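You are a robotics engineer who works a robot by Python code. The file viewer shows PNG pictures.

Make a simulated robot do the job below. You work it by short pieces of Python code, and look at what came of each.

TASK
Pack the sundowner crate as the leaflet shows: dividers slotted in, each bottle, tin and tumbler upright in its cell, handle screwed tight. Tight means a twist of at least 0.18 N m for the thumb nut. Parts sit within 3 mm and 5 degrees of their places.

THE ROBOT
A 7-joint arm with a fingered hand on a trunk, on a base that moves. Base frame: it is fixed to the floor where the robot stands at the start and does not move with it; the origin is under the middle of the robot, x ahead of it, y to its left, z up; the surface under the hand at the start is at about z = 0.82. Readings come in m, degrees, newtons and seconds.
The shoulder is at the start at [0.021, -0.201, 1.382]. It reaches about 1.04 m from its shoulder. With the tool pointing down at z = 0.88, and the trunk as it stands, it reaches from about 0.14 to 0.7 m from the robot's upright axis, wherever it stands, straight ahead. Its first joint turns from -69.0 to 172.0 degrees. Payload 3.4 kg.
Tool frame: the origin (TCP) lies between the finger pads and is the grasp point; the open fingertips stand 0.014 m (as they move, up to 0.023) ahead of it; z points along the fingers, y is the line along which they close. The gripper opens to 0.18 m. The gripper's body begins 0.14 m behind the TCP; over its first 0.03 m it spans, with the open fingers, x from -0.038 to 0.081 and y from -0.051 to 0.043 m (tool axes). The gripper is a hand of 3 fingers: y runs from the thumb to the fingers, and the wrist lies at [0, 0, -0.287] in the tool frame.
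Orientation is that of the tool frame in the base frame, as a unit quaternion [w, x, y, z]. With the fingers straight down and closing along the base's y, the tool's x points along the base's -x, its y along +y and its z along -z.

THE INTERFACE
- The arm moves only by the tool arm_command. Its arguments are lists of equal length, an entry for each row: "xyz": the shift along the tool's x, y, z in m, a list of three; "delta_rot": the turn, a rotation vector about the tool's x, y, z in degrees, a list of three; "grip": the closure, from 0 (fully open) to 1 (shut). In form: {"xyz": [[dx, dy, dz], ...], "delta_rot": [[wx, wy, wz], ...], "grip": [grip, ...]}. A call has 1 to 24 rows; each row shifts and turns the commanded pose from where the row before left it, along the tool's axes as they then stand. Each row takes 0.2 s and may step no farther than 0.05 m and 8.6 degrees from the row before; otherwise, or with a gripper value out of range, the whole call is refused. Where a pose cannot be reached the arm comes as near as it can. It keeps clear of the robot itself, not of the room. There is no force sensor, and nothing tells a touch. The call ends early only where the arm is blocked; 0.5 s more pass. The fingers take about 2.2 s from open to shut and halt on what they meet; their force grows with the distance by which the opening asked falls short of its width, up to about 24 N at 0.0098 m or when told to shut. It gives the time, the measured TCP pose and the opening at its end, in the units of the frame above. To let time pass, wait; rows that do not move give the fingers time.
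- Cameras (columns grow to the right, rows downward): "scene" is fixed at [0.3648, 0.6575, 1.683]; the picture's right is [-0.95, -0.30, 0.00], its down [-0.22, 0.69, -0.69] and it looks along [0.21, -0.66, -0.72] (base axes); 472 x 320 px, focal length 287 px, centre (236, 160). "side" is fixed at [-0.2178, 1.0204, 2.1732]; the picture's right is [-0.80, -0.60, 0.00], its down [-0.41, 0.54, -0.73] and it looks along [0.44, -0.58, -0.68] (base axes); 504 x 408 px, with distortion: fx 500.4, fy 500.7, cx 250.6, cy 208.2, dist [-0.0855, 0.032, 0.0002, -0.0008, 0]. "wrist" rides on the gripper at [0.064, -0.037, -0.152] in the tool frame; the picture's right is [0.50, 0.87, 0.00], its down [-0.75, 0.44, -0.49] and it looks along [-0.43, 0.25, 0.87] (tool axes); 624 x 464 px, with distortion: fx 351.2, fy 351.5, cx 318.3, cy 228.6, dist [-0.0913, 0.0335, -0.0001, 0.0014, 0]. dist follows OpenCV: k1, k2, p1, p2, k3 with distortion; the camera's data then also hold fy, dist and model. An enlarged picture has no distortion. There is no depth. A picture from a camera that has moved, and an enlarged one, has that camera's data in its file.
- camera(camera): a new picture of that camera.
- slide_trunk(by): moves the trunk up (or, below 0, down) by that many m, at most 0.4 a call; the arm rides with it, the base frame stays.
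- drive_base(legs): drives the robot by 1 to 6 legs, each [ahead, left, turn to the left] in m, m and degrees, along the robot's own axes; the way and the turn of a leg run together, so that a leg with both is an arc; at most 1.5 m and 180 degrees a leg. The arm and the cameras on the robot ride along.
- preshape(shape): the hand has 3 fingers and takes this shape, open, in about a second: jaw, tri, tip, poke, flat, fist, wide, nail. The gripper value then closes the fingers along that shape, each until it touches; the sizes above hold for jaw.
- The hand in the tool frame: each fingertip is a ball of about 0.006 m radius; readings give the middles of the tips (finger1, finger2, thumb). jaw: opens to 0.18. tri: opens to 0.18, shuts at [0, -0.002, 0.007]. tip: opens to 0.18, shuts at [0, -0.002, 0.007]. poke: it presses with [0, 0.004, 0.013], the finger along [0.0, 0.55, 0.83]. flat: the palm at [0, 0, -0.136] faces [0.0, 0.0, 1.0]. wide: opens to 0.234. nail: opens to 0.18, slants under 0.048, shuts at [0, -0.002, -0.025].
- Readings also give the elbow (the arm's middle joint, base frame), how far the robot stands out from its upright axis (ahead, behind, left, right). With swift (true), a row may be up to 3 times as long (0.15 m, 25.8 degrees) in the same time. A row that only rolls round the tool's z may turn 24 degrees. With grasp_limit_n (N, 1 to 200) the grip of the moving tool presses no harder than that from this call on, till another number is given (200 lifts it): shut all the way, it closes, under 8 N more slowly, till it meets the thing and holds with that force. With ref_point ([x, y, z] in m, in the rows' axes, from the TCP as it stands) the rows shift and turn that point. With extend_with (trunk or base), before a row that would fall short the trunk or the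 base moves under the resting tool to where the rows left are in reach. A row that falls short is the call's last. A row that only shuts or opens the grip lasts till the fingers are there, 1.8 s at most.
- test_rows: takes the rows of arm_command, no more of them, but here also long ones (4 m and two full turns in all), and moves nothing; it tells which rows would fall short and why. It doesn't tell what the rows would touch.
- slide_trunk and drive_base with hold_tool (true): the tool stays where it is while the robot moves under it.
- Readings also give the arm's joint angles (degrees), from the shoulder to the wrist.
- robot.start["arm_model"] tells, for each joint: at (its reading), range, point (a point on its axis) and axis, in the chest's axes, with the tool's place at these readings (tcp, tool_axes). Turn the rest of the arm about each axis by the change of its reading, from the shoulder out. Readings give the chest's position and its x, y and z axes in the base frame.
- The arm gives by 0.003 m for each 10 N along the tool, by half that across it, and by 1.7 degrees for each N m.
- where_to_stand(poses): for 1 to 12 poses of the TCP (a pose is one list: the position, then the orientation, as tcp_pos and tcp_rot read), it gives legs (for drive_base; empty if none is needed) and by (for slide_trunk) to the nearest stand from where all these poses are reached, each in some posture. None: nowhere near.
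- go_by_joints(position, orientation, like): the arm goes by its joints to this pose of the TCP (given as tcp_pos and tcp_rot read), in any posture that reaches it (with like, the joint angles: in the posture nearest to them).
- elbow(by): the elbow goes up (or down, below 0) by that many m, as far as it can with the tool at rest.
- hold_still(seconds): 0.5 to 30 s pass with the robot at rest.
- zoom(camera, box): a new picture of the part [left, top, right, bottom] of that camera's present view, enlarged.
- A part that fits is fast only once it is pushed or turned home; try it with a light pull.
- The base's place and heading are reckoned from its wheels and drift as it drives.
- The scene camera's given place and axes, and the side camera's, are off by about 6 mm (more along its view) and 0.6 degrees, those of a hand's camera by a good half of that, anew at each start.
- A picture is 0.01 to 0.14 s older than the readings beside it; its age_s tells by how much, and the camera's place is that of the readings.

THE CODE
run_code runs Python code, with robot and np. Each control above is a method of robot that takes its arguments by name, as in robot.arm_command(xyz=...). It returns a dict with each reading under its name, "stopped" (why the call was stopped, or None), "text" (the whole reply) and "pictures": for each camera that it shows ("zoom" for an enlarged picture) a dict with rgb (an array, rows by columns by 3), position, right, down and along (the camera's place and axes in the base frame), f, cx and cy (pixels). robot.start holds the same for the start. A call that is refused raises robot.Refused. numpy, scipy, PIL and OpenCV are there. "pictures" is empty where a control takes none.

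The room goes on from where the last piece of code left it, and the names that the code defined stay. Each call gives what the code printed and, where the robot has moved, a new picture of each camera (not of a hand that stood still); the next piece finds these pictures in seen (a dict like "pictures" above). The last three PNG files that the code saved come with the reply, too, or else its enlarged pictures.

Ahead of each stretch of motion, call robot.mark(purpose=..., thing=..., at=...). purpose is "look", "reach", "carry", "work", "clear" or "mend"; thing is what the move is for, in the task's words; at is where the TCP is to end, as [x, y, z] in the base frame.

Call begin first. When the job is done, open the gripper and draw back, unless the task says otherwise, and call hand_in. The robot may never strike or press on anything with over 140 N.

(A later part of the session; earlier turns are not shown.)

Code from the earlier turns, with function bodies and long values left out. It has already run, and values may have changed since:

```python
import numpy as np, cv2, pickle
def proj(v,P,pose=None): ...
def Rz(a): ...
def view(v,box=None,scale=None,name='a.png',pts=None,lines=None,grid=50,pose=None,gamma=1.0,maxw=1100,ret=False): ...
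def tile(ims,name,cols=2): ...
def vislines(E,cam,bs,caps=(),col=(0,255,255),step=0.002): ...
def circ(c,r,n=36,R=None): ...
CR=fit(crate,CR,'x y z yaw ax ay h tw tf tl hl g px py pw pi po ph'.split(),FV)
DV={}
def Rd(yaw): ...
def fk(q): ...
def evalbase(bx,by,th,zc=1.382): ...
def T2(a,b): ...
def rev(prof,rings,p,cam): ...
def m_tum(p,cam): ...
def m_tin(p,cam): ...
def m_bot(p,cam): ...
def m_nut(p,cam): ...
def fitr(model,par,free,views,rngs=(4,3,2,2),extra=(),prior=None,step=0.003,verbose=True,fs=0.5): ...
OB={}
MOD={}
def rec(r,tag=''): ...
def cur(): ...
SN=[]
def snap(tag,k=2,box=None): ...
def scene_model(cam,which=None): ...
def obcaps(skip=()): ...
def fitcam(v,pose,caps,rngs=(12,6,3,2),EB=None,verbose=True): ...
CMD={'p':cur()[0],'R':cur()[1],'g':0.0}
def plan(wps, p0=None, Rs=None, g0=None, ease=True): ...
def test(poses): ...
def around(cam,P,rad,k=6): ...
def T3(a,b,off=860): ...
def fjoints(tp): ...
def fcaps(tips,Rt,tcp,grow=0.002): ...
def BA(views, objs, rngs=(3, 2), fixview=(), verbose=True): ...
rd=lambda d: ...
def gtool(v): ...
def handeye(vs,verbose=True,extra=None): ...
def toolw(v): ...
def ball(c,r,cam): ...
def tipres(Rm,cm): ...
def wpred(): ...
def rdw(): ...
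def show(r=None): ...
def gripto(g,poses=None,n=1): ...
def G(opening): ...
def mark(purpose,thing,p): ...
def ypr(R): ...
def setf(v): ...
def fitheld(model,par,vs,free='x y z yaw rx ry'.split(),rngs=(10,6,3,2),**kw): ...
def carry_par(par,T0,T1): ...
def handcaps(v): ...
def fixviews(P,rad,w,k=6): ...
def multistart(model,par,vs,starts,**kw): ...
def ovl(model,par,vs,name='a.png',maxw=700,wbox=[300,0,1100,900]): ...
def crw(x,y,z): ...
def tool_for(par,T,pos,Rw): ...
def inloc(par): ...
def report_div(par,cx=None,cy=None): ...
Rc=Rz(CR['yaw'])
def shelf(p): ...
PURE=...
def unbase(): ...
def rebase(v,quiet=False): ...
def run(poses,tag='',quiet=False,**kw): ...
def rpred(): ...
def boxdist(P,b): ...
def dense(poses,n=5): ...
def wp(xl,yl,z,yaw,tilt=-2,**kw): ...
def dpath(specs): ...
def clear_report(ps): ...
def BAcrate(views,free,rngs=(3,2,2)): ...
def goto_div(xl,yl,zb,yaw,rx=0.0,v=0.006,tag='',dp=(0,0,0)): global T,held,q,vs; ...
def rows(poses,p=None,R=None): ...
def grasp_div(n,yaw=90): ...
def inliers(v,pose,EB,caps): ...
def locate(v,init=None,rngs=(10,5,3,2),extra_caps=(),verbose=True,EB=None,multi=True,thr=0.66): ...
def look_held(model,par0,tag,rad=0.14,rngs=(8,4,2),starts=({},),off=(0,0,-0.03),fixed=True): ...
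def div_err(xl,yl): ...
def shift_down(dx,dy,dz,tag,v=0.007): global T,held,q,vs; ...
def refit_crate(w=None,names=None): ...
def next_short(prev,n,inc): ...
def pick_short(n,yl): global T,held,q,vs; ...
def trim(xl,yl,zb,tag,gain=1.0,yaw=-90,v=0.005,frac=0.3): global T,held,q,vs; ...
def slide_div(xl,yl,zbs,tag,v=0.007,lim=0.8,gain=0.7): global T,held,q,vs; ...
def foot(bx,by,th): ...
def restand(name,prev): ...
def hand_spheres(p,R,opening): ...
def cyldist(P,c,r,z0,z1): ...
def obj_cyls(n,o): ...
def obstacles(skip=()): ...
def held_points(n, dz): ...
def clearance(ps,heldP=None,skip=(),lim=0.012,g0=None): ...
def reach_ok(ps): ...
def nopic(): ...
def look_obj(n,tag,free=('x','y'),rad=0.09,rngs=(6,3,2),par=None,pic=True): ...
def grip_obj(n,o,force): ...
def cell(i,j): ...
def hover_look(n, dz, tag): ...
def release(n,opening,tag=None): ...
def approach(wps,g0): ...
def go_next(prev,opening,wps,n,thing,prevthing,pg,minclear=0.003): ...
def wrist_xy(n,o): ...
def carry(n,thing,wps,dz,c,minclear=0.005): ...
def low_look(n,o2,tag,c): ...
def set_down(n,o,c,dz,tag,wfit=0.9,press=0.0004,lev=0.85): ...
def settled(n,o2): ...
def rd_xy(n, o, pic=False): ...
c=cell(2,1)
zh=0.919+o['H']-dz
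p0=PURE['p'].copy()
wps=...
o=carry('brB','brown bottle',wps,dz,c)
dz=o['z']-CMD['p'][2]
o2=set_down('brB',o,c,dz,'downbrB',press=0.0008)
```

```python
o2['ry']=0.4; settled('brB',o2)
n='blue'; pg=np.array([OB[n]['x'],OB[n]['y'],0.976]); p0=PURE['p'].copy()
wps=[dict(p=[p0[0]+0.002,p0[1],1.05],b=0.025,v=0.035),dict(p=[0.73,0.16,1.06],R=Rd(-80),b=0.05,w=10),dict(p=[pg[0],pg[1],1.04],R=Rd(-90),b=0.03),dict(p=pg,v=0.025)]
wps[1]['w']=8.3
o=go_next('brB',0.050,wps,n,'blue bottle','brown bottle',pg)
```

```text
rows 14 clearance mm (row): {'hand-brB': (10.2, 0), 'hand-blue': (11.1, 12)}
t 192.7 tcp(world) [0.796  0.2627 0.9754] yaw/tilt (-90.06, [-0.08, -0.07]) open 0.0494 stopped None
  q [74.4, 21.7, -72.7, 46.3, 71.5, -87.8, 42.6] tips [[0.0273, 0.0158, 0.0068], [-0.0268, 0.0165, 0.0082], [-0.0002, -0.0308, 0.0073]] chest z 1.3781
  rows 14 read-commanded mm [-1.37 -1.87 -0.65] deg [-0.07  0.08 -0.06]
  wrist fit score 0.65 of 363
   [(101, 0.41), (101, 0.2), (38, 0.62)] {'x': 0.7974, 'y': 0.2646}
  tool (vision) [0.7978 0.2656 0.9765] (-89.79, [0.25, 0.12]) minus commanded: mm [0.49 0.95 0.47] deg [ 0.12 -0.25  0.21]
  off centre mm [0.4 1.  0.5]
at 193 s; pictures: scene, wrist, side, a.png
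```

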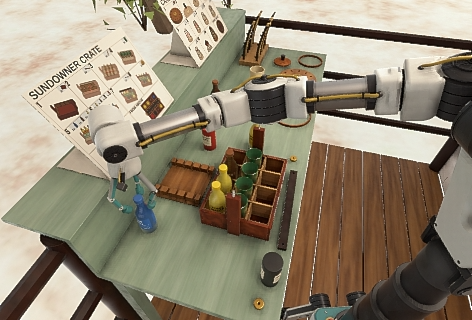

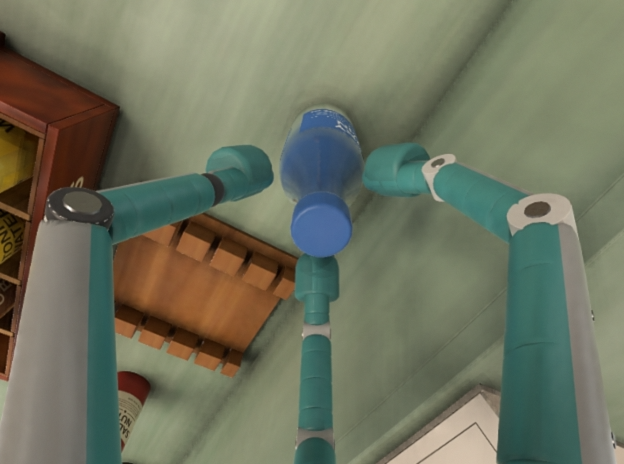

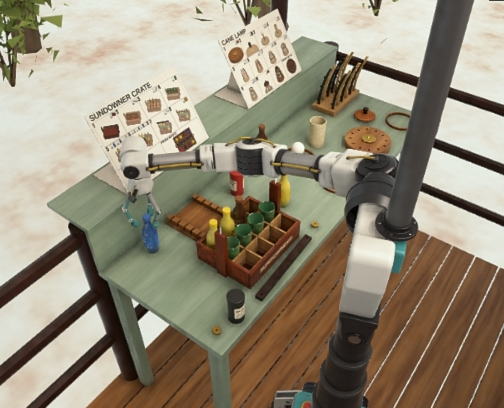

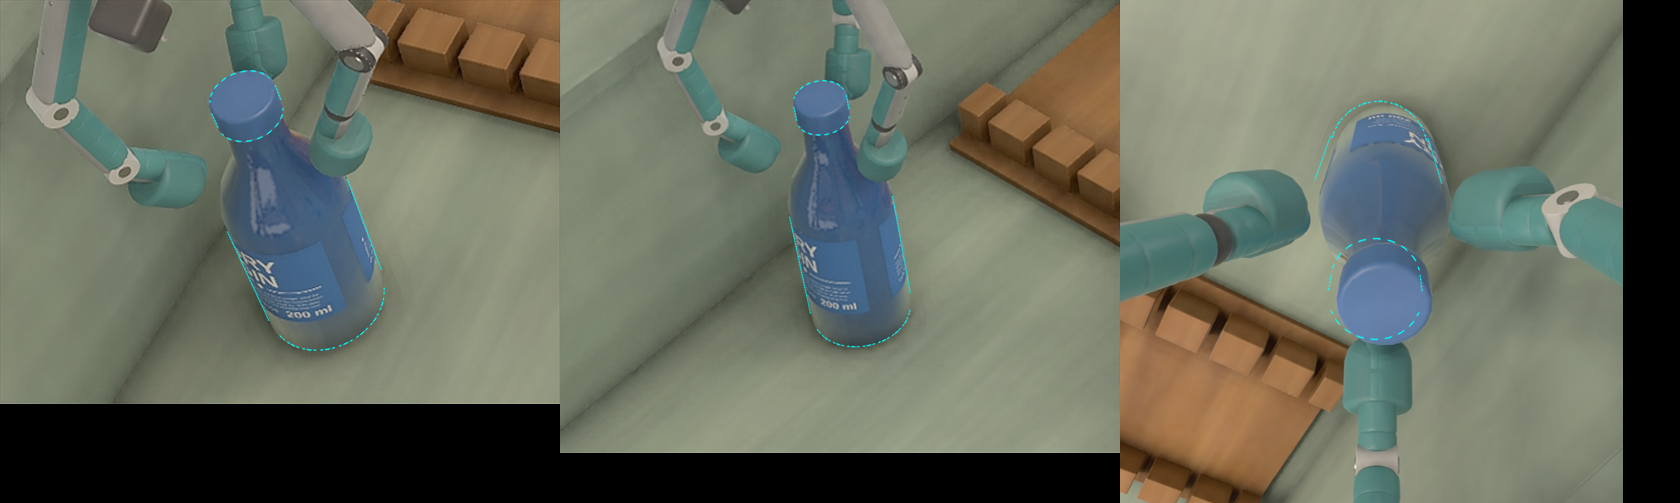

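```python
o=rd_xy('blue',o,True)
assert np.hypot(o['x']-CMD['p'][0],o['y']-CMD['p'][1])<0.004
mark('reach','blue bottle',[o['x'],o['y'],0.976]); dz=grip_obj('blue',o,24); print(dz)
c=cell(2,0); zh=0.919+o['H']-dz; p0=PURE['p'].copy()
wps=[dict(p=[p0[0]-0.006,p0[1],1.02],v=0.025,b=0.025),dict(p=[0.73,0.16,zh+0.02],v=0.04,b=0.04),dict(p=[0.675,-0.03,zh+0.025],b=0.04),dict(p=[0.63,c[1],zh+0.02],b=0.02),dict(p=[c[0],c[1],zh],v=0.025)]
o=carry('blue','blue bottle',wps,dz,c)
```

```text
part minus tool mm (wrist) [ 2.4 -0.8] (fixed cameras) [1.4 1.8]
t 194.7 tcp(world) [0.7975 0.2612 0.974 ] yaw/tilt (-90.14, [-0.08, -0.07]) open 0.0207 stopped None
  q [74.5, 21.3, -72.8, 45.1, 71.5, -87.6, 42.0] tips [[0.0139, 0.008, 0.0055], [-0.0125, 0.0086, 0.0065], [0.0, -0.0129, 0.0055]] chest z 1.3781
  rows 2 read-commanded mm [-2.33 -2.57 -2.05] deg [-0.07  0.08 -0.14]
  tip radii [0.016  0.0152 0.0129]
0.01564038632067155
  rows 14 clearance mm (row): {}
t 198.9 tcp(world) [ 0.594  -0.0609  1.0667] yaw/tilt (-90.06, [-0.25, -0.07]) open 0.0207 stopped None
  q [59.4, 84.3, -61.2, 113.3, 86.4, -89.7, 48.2] tips [[0.0128, 0.0076, 0.0061], [-0.0125, 0.0086, 0.0065], [0.0, -0.0129, 0.0055]] chest z 1.3789
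  rows 14 read-commanded mm [-1.37  0.26 -0.26] deg [-0.07  0.25 -0.06]
  wrist fit score 0.74 of 1000
   [(67, 0.23), (80, 0.24), (84, 0.19)] {'x': 0.598, 'y': -0.0599, 'z': 1.082, 'rx': 0.5208, 'ry': 1.9335}
  tool (vision) [ 0.5952 -0.0598  1.0667] (-89.88, [-0.09, 0.17]) minus commanded: mm [-0.1   1.37 -0.22] deg [0.17 0.09 0.12]
  top local [  75.  -106.8  256.2] foot local [  69.5 -105.2   92.6] tilt 0.52 1.93
at 199 s; pictures: scene, wrist, side, b.png, a.png
```

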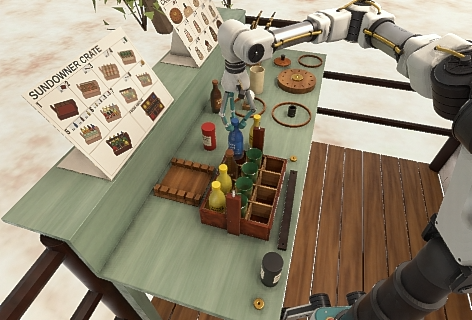

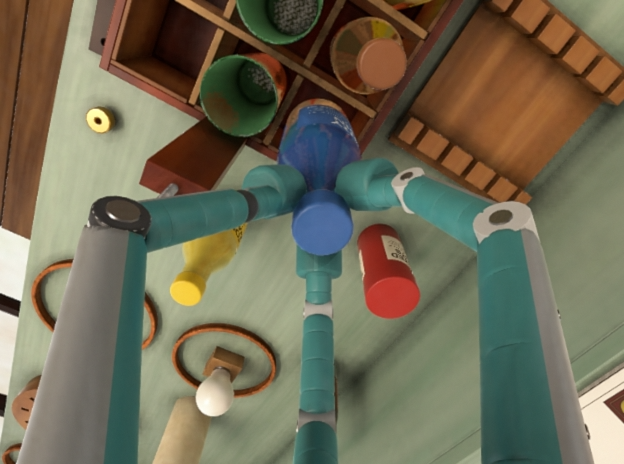

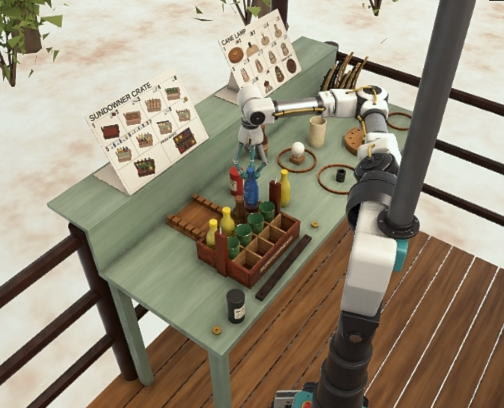

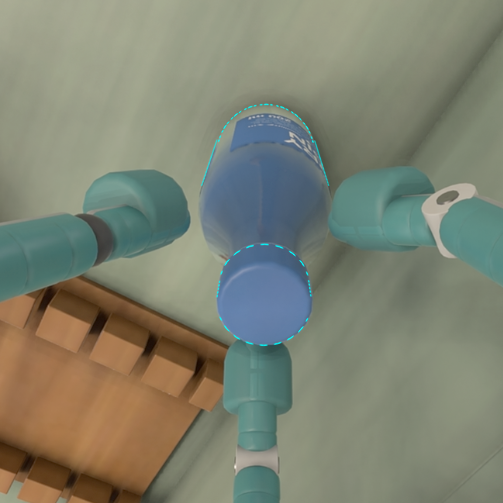

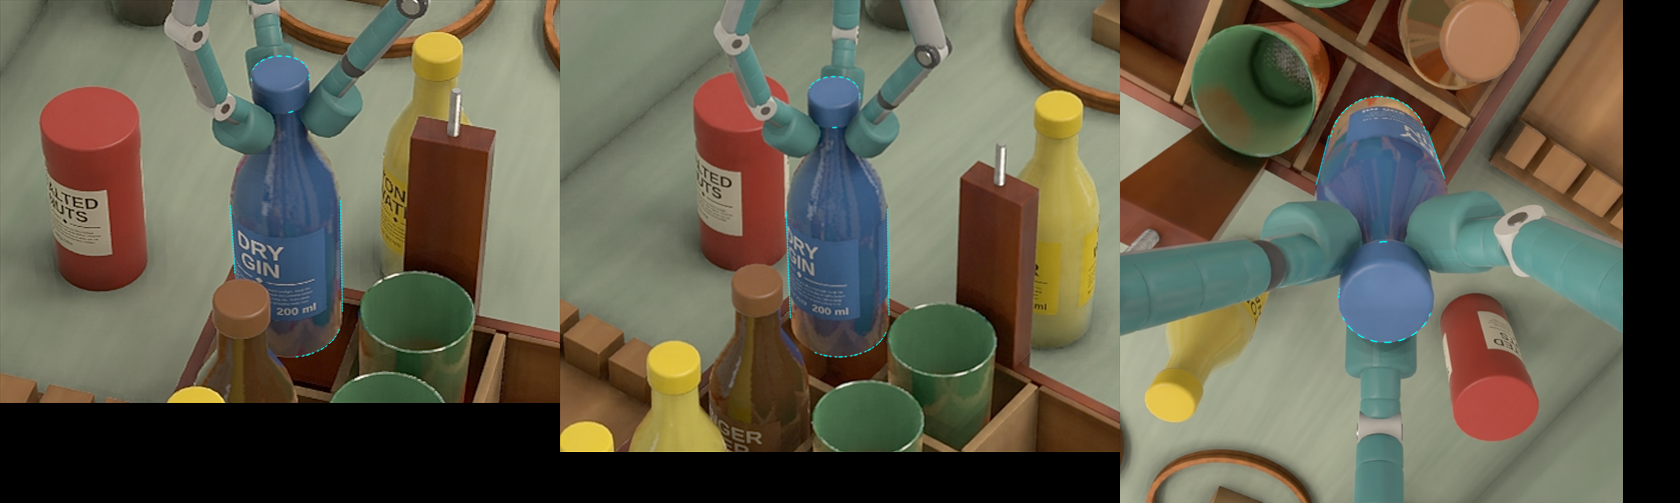

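```python
dz=o['z']-CMD['p'][2]; print(dz)
o2=set_down('blue',o,c,dz,'downblue',press=0.0,wfit=0.8)
```

```text
0.015237463846163646
  tips [[0.0126, 0.0091, 0.0054], [-0.0125, 0.0086, 0.0065], [0.0, -0.0129, 0.0055]]
  wrist fit score 0.74 of 615
   [(33, 0.28), (23, 0.29), (76, 0.17)] {'x': 0.5944, 'y': -0.0621, 'z': 1.0011, 'rx': -0.1428, 'ry': -0.1652}
  tool (vision) [ 0.5923 -0.0623  0.9849] (-89.87, [1.58, -0.18]) minus commanded: mm [-1.09  0.31  0.62] deg [0.26 0.06 0.12]
  top local [  71.4 -108.9  175.3] foot local [  71.8 -109.3   11.6] tilt -0.14 -0.17 tool local [  69.3 -109.1  159.1] cell [  72.3 -108.     0. ]
at 201 s; pictures: scene, wrist, side, a.png
```

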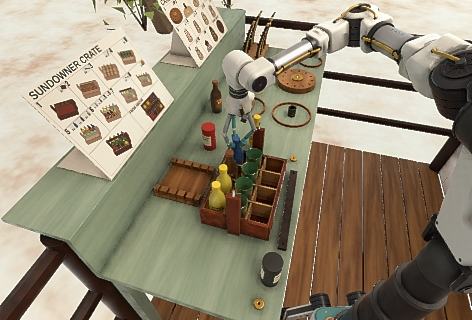

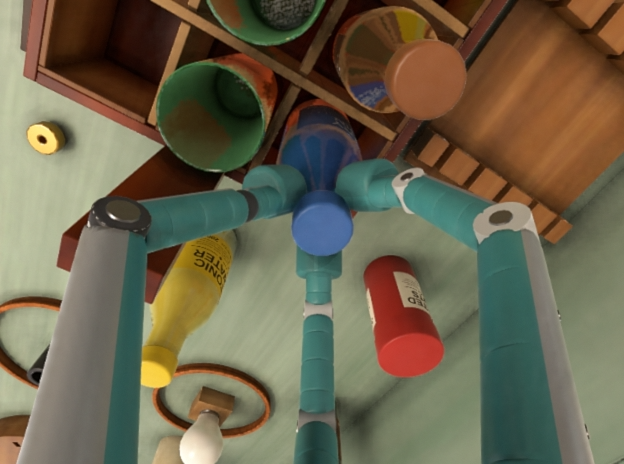

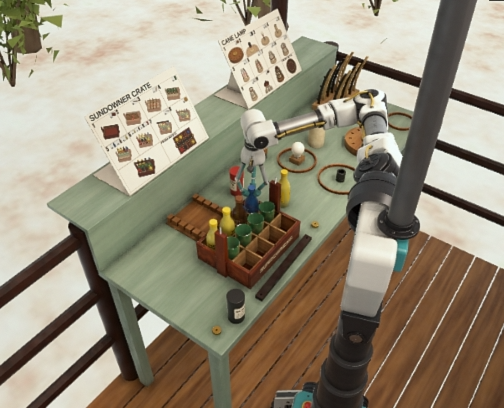

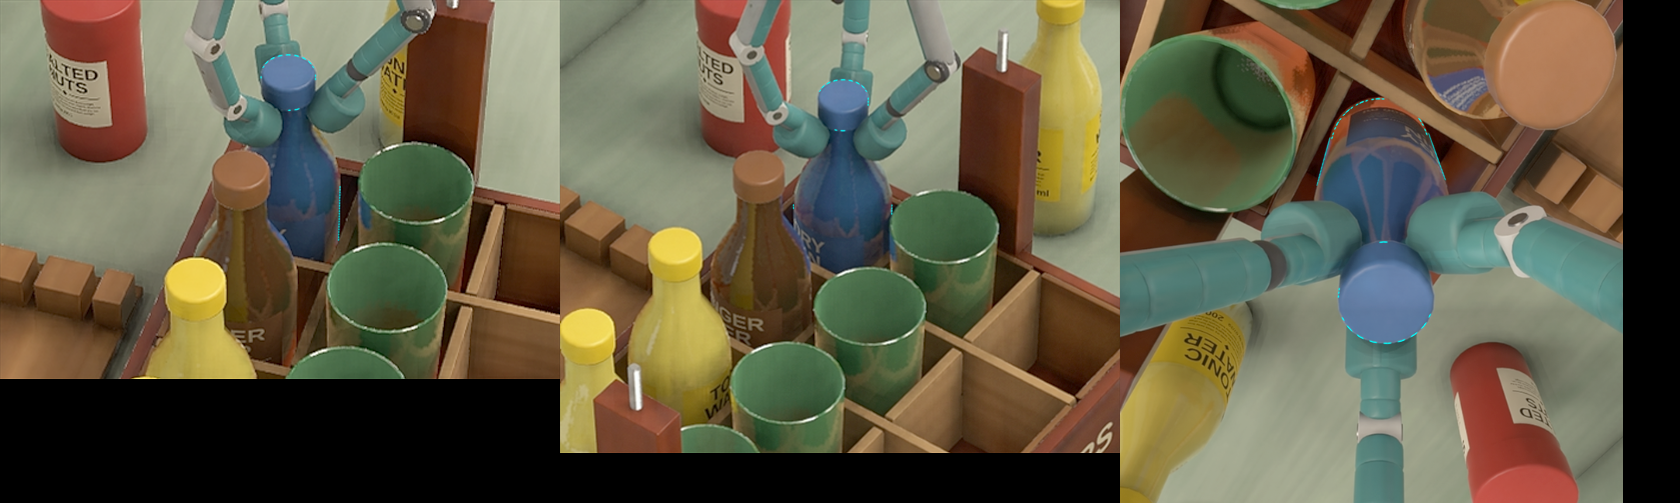

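```python
settled('blue',o2)
p0=PURE['p'].copy(); sv=dict(CMD); unbase(); CMD['g']=G(0.050)
wps=[dict(p=[p0[0]+0.002,p0[1],1.04],b=0.02,v=0.035),dict(p=[0.615,-0.065,1.09],R=Rd(-75),g=G(0.074))]
ps=plan(wps); res=clearance(ps); ok=reach_ok(ps); CMD.update(sv)
assert ok and min([v[0] for v in res.values()]+[99])>4
mark('clear','blue bottle',[0.615,-0.065,1.09]); release('blue',0.050); r=run(plan(wps),'upblue')
bx,by,bh=r['robot x, y, heading']; d=Rz(-bh)@np.array([0.025-bx,-0.069-by,0]); print(bx,by,bh,d)
mark('reach','red tin',[0.615,-0.065,1.09])
r=rec(robot.drive_base(legs=[[round(float(d[0]),4),round(float(d[1]),4),0]],hold_tool=True),'driveB'); print(r['text'])
```

```text
rows 5 clearance mm (row): {'hand-blue': (10.3, 0)}
t 203.9 tcp(world) [ 0.6122 -0.0693  1.0894] yaw/tilt (-75.19, [-0.02, 0.17]) open 0.0739 stopped None
  q [63.7, 82.6, -61.9, 109.2, 87.3, -92.9, 30.9] tips [[0.0387, 0.0226, 0.0072], [-0.0374, 0.0219, 0.0063], [0.0006, -0.0433, 0.0071]] chest z 1.3804
  rows 5 read-commanded mm [-2.82 -4.31 -0.63] deg [ 0.17  0.02 -0.19]
0.0041 0.2646 20.5 [-0.0973 -0.3198  0.    ]
time: 211.2
tcp_pos: [0.6168, -0.0686, 1.0842]
tcp_rot: [-0.001, 0.609, 0.793, 0.001]
opening: 0.074
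shape: jaw
fingertips: [[0.0387, 0.0226, 0.0072], [-0.0374, 0.0219, 0.0063], [0.0006, -0.0433, 0.0071]]
joint angles: [69.8, 44.5, -65.2, 109.7, 79.4, -104.3, 66.0]
elbow: [0.4588, -0.3926, 1.2895]
trunk travel left (down, up): [-0.488, 0.054]
robot x, y, heading: [0.0181, -0.0775, 20.4]
stands out: [0.614, 0.281, 0.258, 0.536]
chest position: [0.0276, -0.0784, 1.383]
chest axes: [[0.9379, 0.3468, -0.0047], [-0.3468, 0.9379, 0.0045], [0.006, -0.0026, 1.0]]
at 211 s; pictures: scene, wrist, side
```

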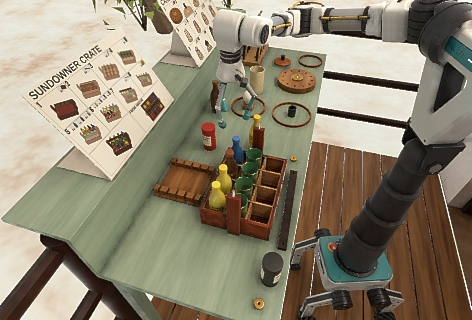

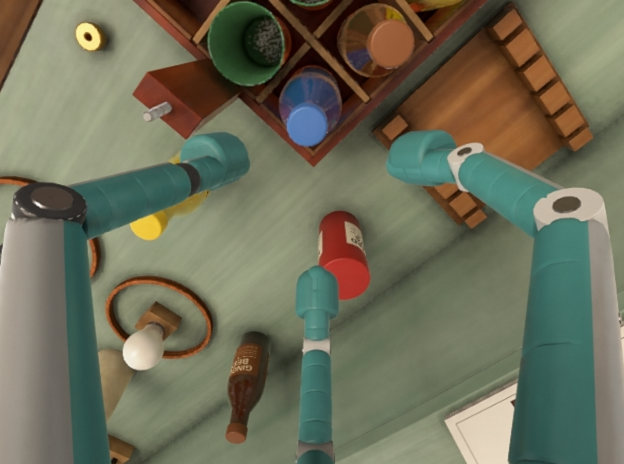

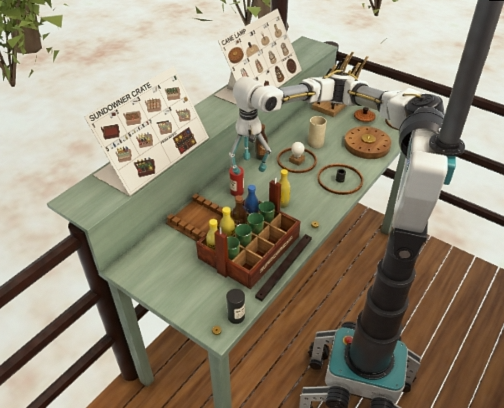

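```python
w=restand('B','A2')
print(rdw()[0])
def survey(names,w=None,pic=True):
    ims=[]; out={}
    for n in names:
        o=dict(OB[n]); OB[n]['held']=True; c0=np.array([o['x'],o['y'],o['z']])
        vs=fixviews(c0-[0,0,o['H']*0.35],0.075,w); B=scene_model(None)[1]; OB[n]['held']=False
        o1=fitr(MOD[n],o,['x','y','z'],[(v,v['pose'],v['caps']) for v in vs],rngs=(8,4,2),extra=B,prior={'x':0.02,'y':0.02,'z':0.002},verbose=False)
        l=(Rc.T@(np.array([o1['x'],o1['y'],o1['z']])-crw(0,0,0))*1000); e=[l[0]-0.3-72*round(l[0]/72),l[1]-(72*round((l[1]-36)/72)+36)]
        print(n,'top local',l.round(1),'error',np.round(e,1),round(float(np.hypot(*e)),1)); out[n]=o1
        ims+=[view(v,ret=True,gamma=0.7,grid=0,pose=v['pose'],lines=vislines(MOD[n](o1,v['pose'][1]),v['pose'][1],B,v['caps'],step=0.001),maxw=400) for v in vs]
    if pic: tile(ims,'a.png',4)
    return out
SV=survey(['tumC','tumD','tumA','tumB','yelC','yelA','brB','blue'],w)
```

```text
wrist fit score 0.76 of 1023
  frame offset [-1.0716 -1.7966  4.0565] -0.07531512245963909
  tool (vision) [ 0.6144 -0.0706  1.0884] (-75.44, [-0.2, 0.18]) minus commanded: mm [-0.01 -0.02 -0.  ] deg [0. 0. 0.]
[ 0.6146 -0.071   1.0882]
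tumC top local [ -1.7 107.8 117.9] error [-2.  -0.2] 2.0
tumD top local [  0.1  35.9 118.2] error [-0.2 -0.1] 0.2
tumA top local [ -1.  -34.7 117.8] error [-1.3  1.3] 1.8
tumB top local [   3.2 -108.4  115.6] error [ 2.9 -0.4] 3.0
yelC top local [ 69.9 108.7 175.1] error [-2.4  0.7] 2.5
yelA top local [ 71.5  35.8 175.1] error [-0.8 -0.2] 0.8
brB top local [ 73.  -36.4 175.8] error [ 0.7 -0.4] 0.8
blue top local [  71.7 -109.8  174.6] error [-0.6 -1.8] 1.9
at 211 s; pictures: a.png
```

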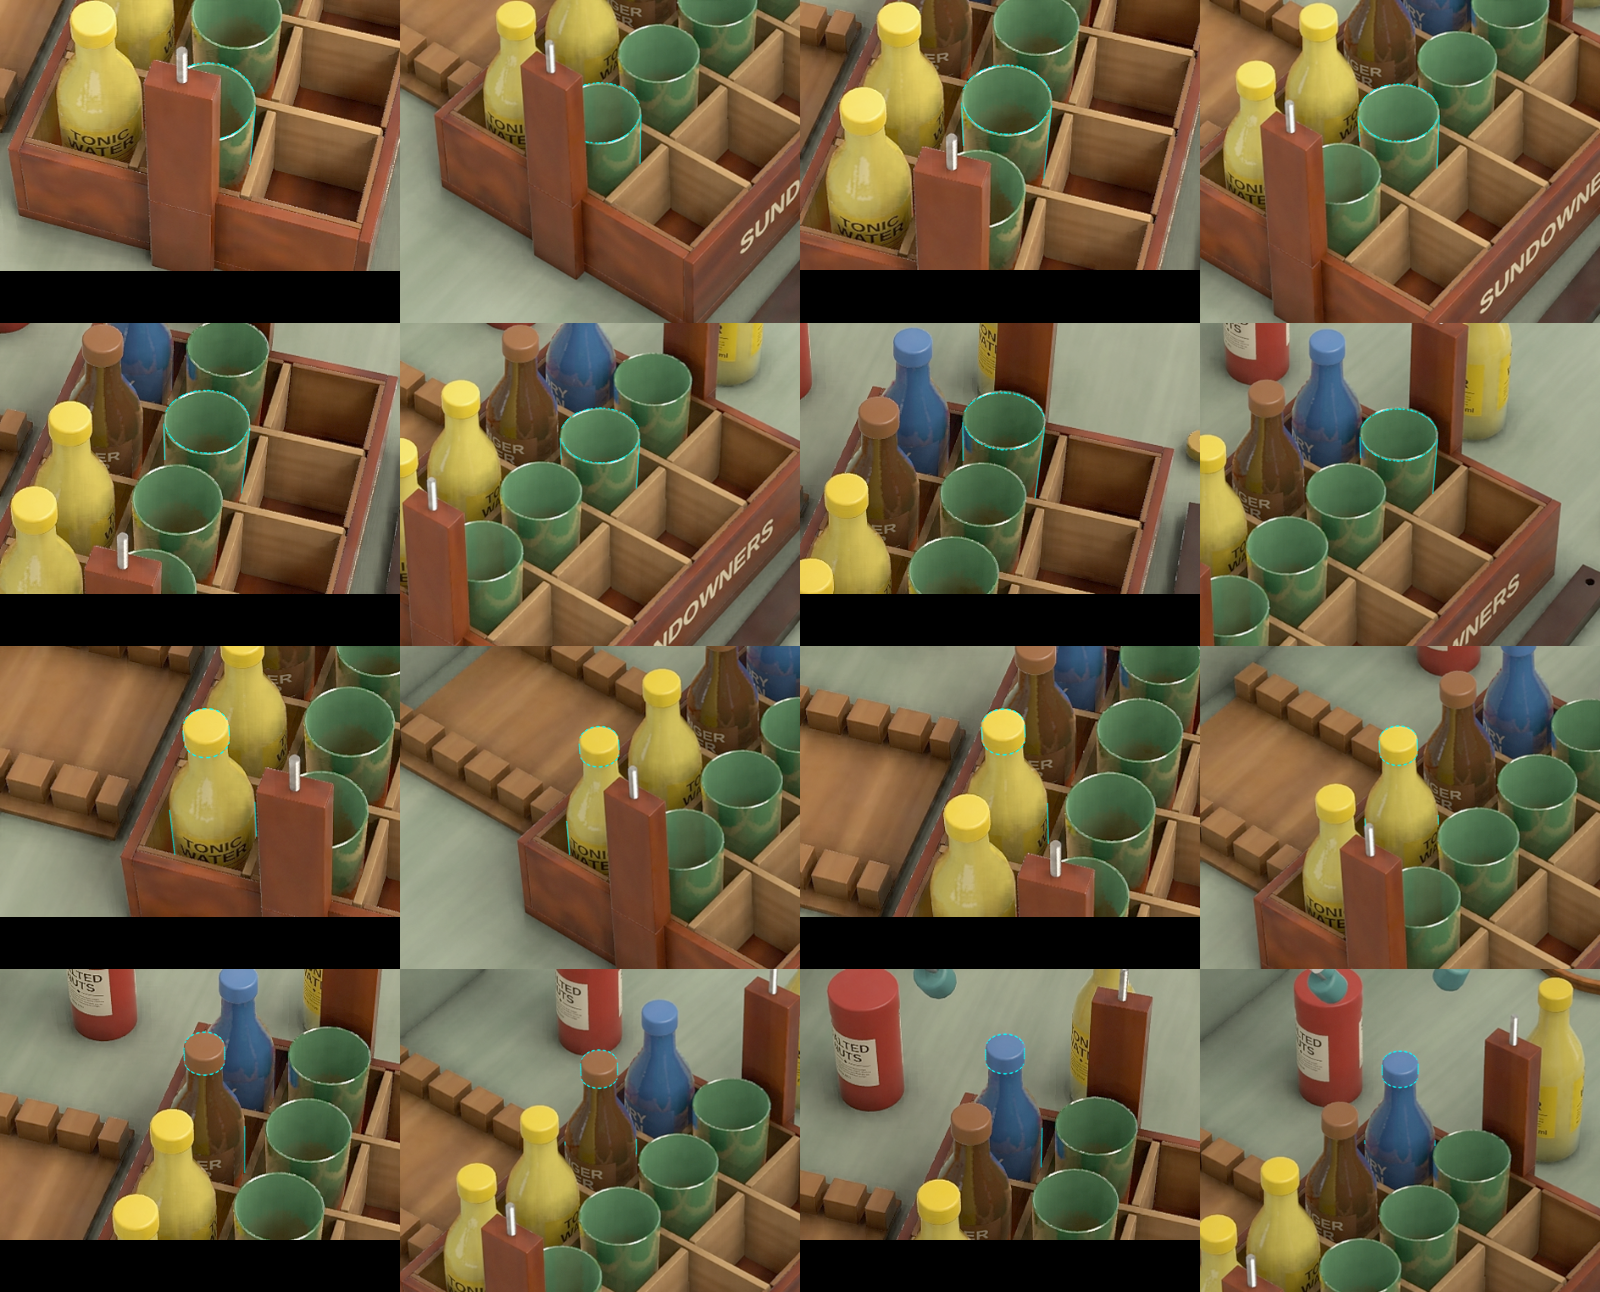

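```python
tags=[s['tag'] for s in SN]; print(tags[-22:])
def getv(t): return [s for s in SN if s['tag']==t][-1]
def refine(n,tgs,fixed=True,ztop=None,pic=None,w=None):
    o=dict(OB[n]); o['z']=ztop or o['z']; OB[n]['held']=True; c0=np.array([o['x'],o['y'],o['z']]); B=scene_model(None)[1]
    vs=fixviews(c0-[0,0,o['H']*0.35],0.075,w or SN[-1]) if fixed else []; oc=obcaps(); OB[n]['held']=False
    for t in tgs:
        v=dict(getv(t)); v['caps']=v['fcaps']+oc+[(toolw(v)[0]-[0,0,0.0],toolw(v)[0]-[0,0,0.14],0.03)]*(t.startswith('hover') or t.startswith('down')); vs.append(v)
    L=lambda o1:(Rc.T@(np.array([o1['x'],o1['y'],o1['z']])-crw(0,0,0))*1000)
    per=[]
    for v in vs:
        try: o1=fitr(MOD[n],o,['x','y'],[(v,v['pose'],v['caps'])],rngs=(8,4,2),extra=B,prior={'x':0.02,'y':0.02},verbose=False); per.append((v.get('tag',v.get('cam')),L(o1)[:2].round(1).tolist()))
        except Exception as e: per.append((v.get('tag'),'-'))
    o1=fitr(MOD[n],o,['x','y'],[(v,v['pose'],v['caps']) for v in vs],rngs=(8,4,2),extra=B,prior={'x':0.02,'y':0.02},verbose=False); l=L(o1)
    e=[l[0]-0.3-72*round(l[0]/72),l[1]-(72*round((l[1]-36)/72)+36)]
    print(n,l.round(1),'error',np.round(e,1),round(float(np.hypot(*e)),1),per); return o1
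zt=CR['z']+0.1178; zb=CR['z']+0.1752
RF={}
RF['tumC']=refine('tumC',['hoveryelA','downyelA','hoveryelC','downyelC','hoverbrB'],ztop=zt)
RF['tumD']=refine('tumD',['hoveryelA','downyelA','hoveryelC','hoverbrB'],ztop=zt)
RF['tumA']=refine('tumA',['hoveryelA','hoverbrB','downbrB'],ztop=zt)
RF['tumB']=refine('tumB',['hoveryelA','hoverbrB','hoverblue','downblue','standB'],ztop=zt)
RF['yelC']=refine('yelC',['hoverbrB','downbrB'],ztop=zb)
RF['yelA']=refine('yelA',['hoveryelC','hoverbrB'],ztop=zb)
RF['brB']=refine('brB',['hoverblue','downblue','standB'],ztop=zb)
RF['blue']=refine('blue',['standB'],ztop=zb)
print(CR); print({k:inloc(v) if False else v for k,v in DV.items()})
nopic()
```

```text
['chkD', 'down2D', 'attumB', 'hovertumB', 'downtumB', 'attumA', 'hovertumA', 'hovertumA2', 'downtumA', 'atyelA', 'hoveryelA', 'downyelA', 'atyelC', 'hoveryelC', 'downyelC', 'atbrB', 'hoverbrB', 'downbrB', 'atblue', 'hoverblue', 'downblue', 'standB']
tumC [ -1.6 107.6 117.8] error [-1.9 -0.4] 1.9 [('scene', [-1.7, 107.8]), ('side', [-1.6, 107.7]), ('hoveryelA', [-1.6, 107.7]), ('downyelA', [-1.6, 107.4]), ('hoveryelC', [-1.4, 107.7]), ('downyelC', [-1.5, 107.6]), ('hoverbrB', [-1.6, 107.9])]
tumD [  0.3  35.5 117.8] error [-0.  -0.5] 0.5 [('scene', [0.2, 35.7]), ('side', [0.1, 35.6]), ('hoveryelA', [0.3, 35.3]), ('downyelA', [0.4, 35.8]), ('hoveryelC', [0.2, 35.6]), ('hoverbrB', [0.3, 35.5])]
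tumA [ -0.8 -34.5 117.8] error [-1.1  1.5] 1.9 [('scene', [-1.0, -34.8]), ('side', [-0.8, -34.9]), ('hoveryelA', [-0.8, -34.3]), ('hoverbrB', [-1.2, -35.4]), ('downbrB', [-0.6, -34.5])]
tumB [   3.3 -108.   117.8] error [ 3. -0.] 3.0 [('scene', [2.8, -106.2]), ('side', [2.0, -106.5]), ('hoveryelA', [3.3, -107.6]), ('hoverbrB', [1.3, -105.2]), ('hoverblue', [1.0, -107.1]), ('downblue', [1.9, -107.2]), ('standB', [0.7, -108.4])]
yelC [ 69.9 108.6 175.2] error [-2.4  0.6] 2.5 [('scene', [69.9, 108.6]), ('side', [69.8, 108.9]), ('hoverbrB', [69.8, 108.5]), ('downbrB', [72.3, 108.7])]
yelA [ 71.4  36.  175.2] error [-0.9  0. ] 0.9 [('scene', [71.5, 35.7]), ('side', [71.4, 36.1]), ('hoveryelC', [71.4, 36.1]), ('hoverbrB', [71.4, 36.2])]
brB [ 73.1 -36.7 175.2] error [ 0.8 -0.7] 1.1 [('scene', [73.2, -37.0]), ('side', [73.4, -36.9]), ('hoverblue', [73.1, -36.7]), ('downblue', [73.0, -36.7]), ('standB', [73.2, -36.7])]
blue [  71.4 -109.1  175.2] error [-0.9 -1.1] 1.4 [('scene', [71.5, -109.2]), ('side', [71.3, -109.3]), ('standB', [71.4, -109.0])]
{'x': 0.5219389526706388, 'y': 0.04609173916129574, 'z': 0.8257635645980761, 'yaw': 0.5582960218267362, 'ax': 0.11664578111835171, 'ay': 0.1526, 'h': 0.07910357420112071, 'tw': 0.008054339240416793, 'tf': 0.009937468284468115, 'tl': 0.0035757350741897186, 'hl': 0.0791150592531953, 'g': 0.007216191279463451, 'px': 0.07180991158234876, 'py': 0.07181040397620432, 'pw': 0.01971955552706, 'pi': 0.14541878123831492, 'po': 0.16257153773759156, 'ph': 0.1985186799009641, 'sy': 0.1535, 'sh': 0.2236}
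{'L1': {'x': 0.4864656316077801, 'y': 0.046420613260179225, 'z': 0.904791150029799, 'yaw': -179.45482000333615, 'rx': -0.05623653354986449, 'ry': -0.08416735431085935, 'L': 0.28729421748325873, 'H': 0.0688563585990428, 'T': 0.005793591701164589, 'g': 0.006826579845122204, 'sd': 0.03519025517623237, 'p': 0.07197504176515239, 'long': True, 'held': False}, 'L2': {'x': 0.5585496956601709, 'y': 0.046844948404319395, 'z': 0.9044853748973867, 'yaw': 0.578660202137444, 'rx': 0.13191783099485774, 'ry': 0.17144494439978097, 'L': 0.28735051854610094, 'H': 0.06863217739313453, 'T': 0.0058284648483563324, 'g': 0.0069341853142488195, 'sd': 0.03521533708074397, 'p': 0.07191663842558174, 'long': True, 'held': False}, 'S1': {'x': 0.5235771873586484, 'y': -0.02611501552295695, 'z': 0.9049253323102744, 'yaw': -89.4225050089168, 'rx': 0.059785420290981134, 'ry': -0.04086344163684035, 'L': 0.2153, 'H': 0.0691, 'T': 0.0059, 'g': 0.007, 'sd': 0.0353, 'p': 0.0719, 'long': False, 'held': False}, 'S2': {'x': 0.5221339877799366, 'y': 0.11828151449947939, 'z': 0.9048669459655491, 'yaw': -89.47050508487285, 'rx': 0.024429584872624952, 'ry': -0.0338715993425911, 'L': 0.2153, 'H': 0.0691, 'T': 0.0059, 'g': 0.007, 'sd': 0.0353, 'p': 0.0719, 'long': False, 'held': False}, 'S3': {'x': 0.5227873336214672, 'y': 0.04622069871812703, 'z': 0.9049742201181624, 'yaw': -89.5017487062928, 'rx': -0.0452669104528345, 'ry': -0.055475857200981187, 'L': 0.21533123181400124, 'H': 0.06918543641067708, 'T': 0.005802198683812219, 'g': 0.006954106313501113, 'sd': 0.03541757989318832, 'p': 0.07184321081765678, 'long': False, 'held': False}}
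at 211 s; pictures: none, as the robot has not moved
```

```python
for k in RF:
    if k!='tumB': OB[k].update(x=RF[k]['x'],y=RF[k]['y'],z=RF[k]['z'])
def m_rim(p,cam): return rev([],[(p['r'],0,'far'),(p['r'],0,'near')],p,cam)
o=dict(OB['tumB']); o['z']=zt; ims=[]
for t in ['hoveryelA','hoverbrB','hoverblue','downblue','standB']:
    v=getv(t); P0=crw(0.0015,-0.1075,0.1178); uv=proj(v,P0[None],v['pose'])[0]
    Ls=[circ(P0,0.0293,48)]
    ims.append(view(v,[uv[0]-150,uv[1]-150,uv[0]+150,uv[1]+150],ret=True,gamma=0.7,grid=0,pose=v['pose'],lines=[(np.array(L)[i:i+2]) for L in Ls for i in range(0,48,2)],maxw=600))
tile(ims,'a.png',3)
```

```text
at 211 s; pictures: a.png
```

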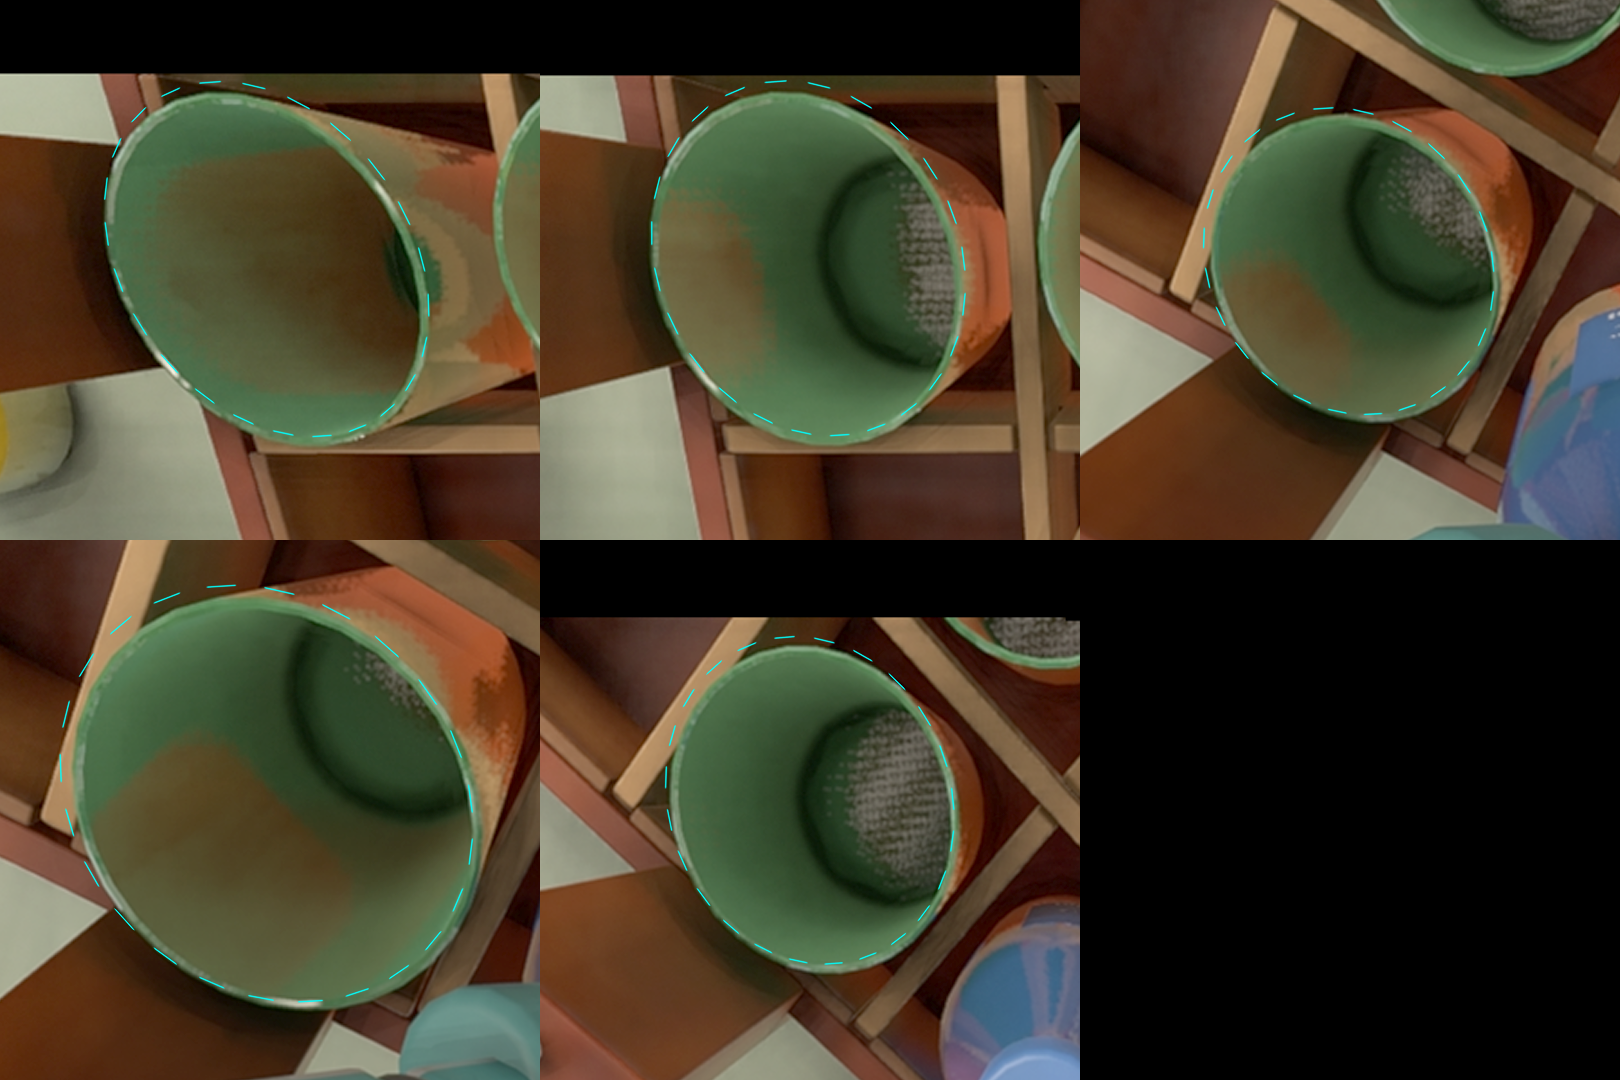

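```python
P=crw(0.0032,-0.108,0.1178); OB['tumB'].update(x=P[0],y=P[1],z=P[2])
o=refine('tumB',['hoveryelA','hoverbrB','hoverblue','downblue','standB'],ztop=zt); OB['tumB'].update(x=o['x'],y=o['y'])
O=obstacles()
for yaw in(-70,-74,-78,-82):
  for op in (0.068,):
    out={}
    for dx in (0,-0.003):
        C,Rr=hand_spheres(np.array([o['x']+dx,o['y'],zt-0.0005]),Rd(yaw),op if dx==0 else 0.066)
        for k,f in O.items():
            d=(f(C)-Rr).min()
            if d<0.012 and not(k=='tumB' and dx): out[k]=min(out.get(k,99),round(d*1000,1))
    print(yaw,op,out)
nopic()
```

```text
tumB [   3.3 -108.   117.8] error [ 3. -0.] 3.0 [('scene', [3.1, -108.4]), ('side', [3.2, -108.4]), ('hoveryelA', [3.2, -108.1]), ('hoverbrB', [3.3, -108.0]), ('hoverblue', [3.6, -107.9]), ('downblue', [3.4, -107.8]), ('standB', [3.5, -108.0])]
-70 0.068 {'post-1': np.float64(9.5), 'tumA': np.float64(-1.3), 'tumB': np.float64(4.8), 'blue': np.float64(11.0)}
-74 0.068 {'post-1': np.float64(6.6), 'tumA': np.float64(0.0), 'tumB': np.float64(4.8)}
-78 0.068 {'post-1': np.float64(3.7), 'tumA': np.float64(1.5), 'tumB': np.float64(4.8)}
-82 0.068 {'post-1': np.float64(0.8), 'tumA': np.float64(3.4), 'tumB': np.float64(4.8)}
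at 211 s; pictures: none, as the robot has not moved
```

```python
n='tumB'; unbase(); pg=np.array([OB[n]['x'],OB[n]['y'],zt+0.018]); p0=PURE['p'].copy()
wps=[dict(p=[0.545,-0.05,1.075],R=Rd(-80),g=G(0.065),b=0.025,v=0.04),dict(p=[pg[0],pg[1]+0.004,1.02],v=0.03,b=0.015),dict(p=pg,v=0.018)]
ps=plan(wps); res=clearance(ps); ok=reach_ok(ps)
if ok and min([v[0] for v in res.values()]+[99])>4:
    mark('mend','tumbler',pg); r=run(ps,'fixB')
    o,w,vs=look_obj(n,'fixB'); rebase(w); print('  off centre mm',((CMD['p']-[o['x'],o['y'],zt])*1000).round(1))
```

```text
rows 8 clearance mm (row): {'hand-post-1': (4.7, 7), 'hand-tumA': (10.4, 7), 'hand-tumB': (8.3, 7)}
t 213.5 tcp(world) [ 0.526  -0.0623  0.9611] yaw/tilt (-79.99, [0.17, -0.14]) open 0.0643 stopped None
  q [59.6, 47.3, -76.5, 121.2, 67.3, -92.7, 80.8] tips [[0.0341, 0.0201, 0.0069], [-0.0325, 0.0188, 0.0068], [0.0004, -0.0405, 0.0072]] chest z 1.3817
  rows 8 read-commanded mm [-0.33 -0.38 -0.4 ] deg [-0.14 -0.17  0.01]
  wrist fit score 0.82 of 676
   [(50, 0.23), (45, 0.4), (100, 0.13)] {'x': 0.526, 'y': -0.0618}
  tool (vision) [ 0.5253 -0.063   0.9609] (-79.91, [0.15, 0.04]) minus commanded: mm [-0.97 -1.06 -0.68] deg [ 0.04 -0.15  0.09]
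  off centre mm [-0.7 -1.1 17.3]
at 214 s; pictures: scene, wrist, side, a.png
```

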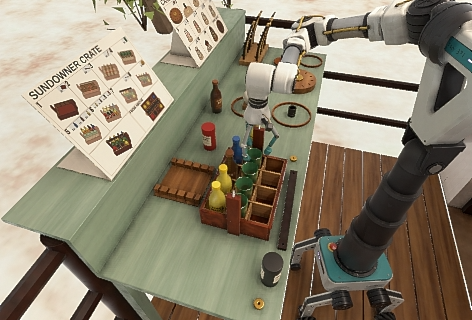

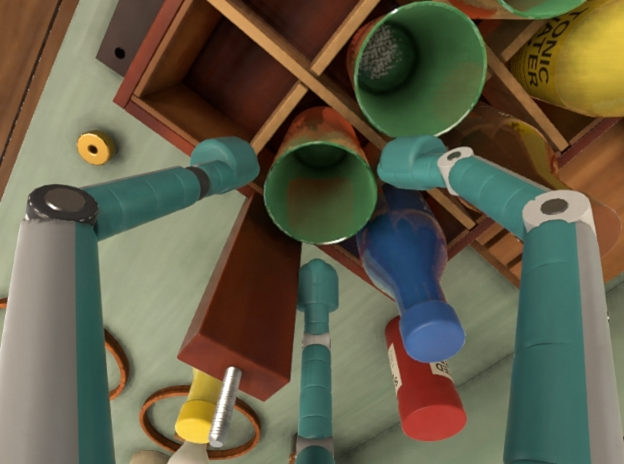

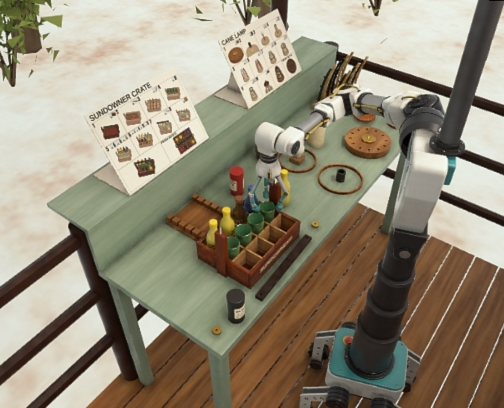

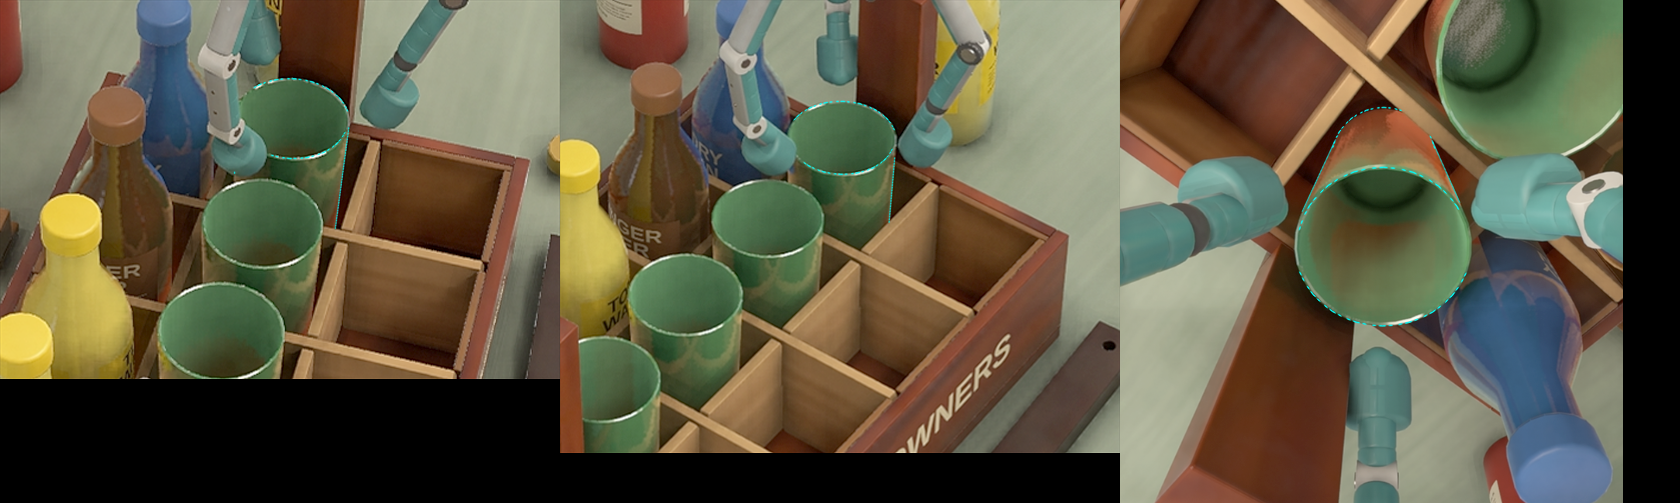

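```python
p0=CMD['p'].copy(); pg=np.array([o['x'],o['y'],zt-0.0005]); Rg=CMD['R'].copy(); g=CMD['g']
ps=[(np.array([pg[0],pg[1],p0[2]-0.003]),Rg,g)]+[(np.array([pg[0],pg[1],z]),Rg,g) for z in np.linspace(p0[2]-0.003,pg[2],4)[1:]]+[(pg,Rg,g)]
ps+=gripto(1.0,ps)
c=cell(1,0); pe=np.array([c[0],c[1],pg[2]+0.003])
ps+=[(pg+[0,0,0.002],Rg,1.0),((pg+pe)/2+[0,0,0.0015],Rg,1.0),(pe,Rg,1.0)]
mark('mend','tumbler',[c[0],c[1],pg[2]]); r=run(ps,'fixBgrip',grasp_limit_n=12); OB['tumB']['held']=True
o2=low_look('tumB',{**o,'x':c[0],'y':c[1],'z':zt+0.003,'rx':0.0,'ry':0.0},'fixBup',c)
```

```text
t 216.6 tcp(world) [ 0.5254 -0.0618  0.946 ] yaw/tilt (-79.99, [0.17, -0.14]) open 0.0525 stopped None
  q [58.3, 46.8, -77.1, 120.2, 65.7, -91.6, 80.5] tips [[0.0288, 0.0169, 0.0077], [-0.0268, 0.0167, 0.0066], [0.0001, -0.032, 0.0074]] chest z 1.3817
  rows 9 read-commanded mm [ 1.13 -0.94 -0.7 ] deg [-0.14 -0.17  0.01]
  wrist fit score 0.80 of 647
   [(40, 0.1), (29, 0.23), (66, 0.14)] {'x': 0.5249, 'y': -0.0608, 'z': 0.9477, 'rx': -0.2007, 'ry': 0.6367}
  tool (vision) [ 0.525  -0.0617  0.9461] (-79.91, [0.16, 0.06]) minus commanded: mm [ 0.7  -0.83 -0.67] deg [ 0.06 -0.16  0.09]
  top local [   1.9 -107.   122. ] foot local [   0.7 -107.3   14.5] tilt -0.2 0.64 tool local [   2.  -107.8  120.3] cell [   0.3 -108.     0. ]
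at 217 s; pictures: scene, wrist, side, a.png
```

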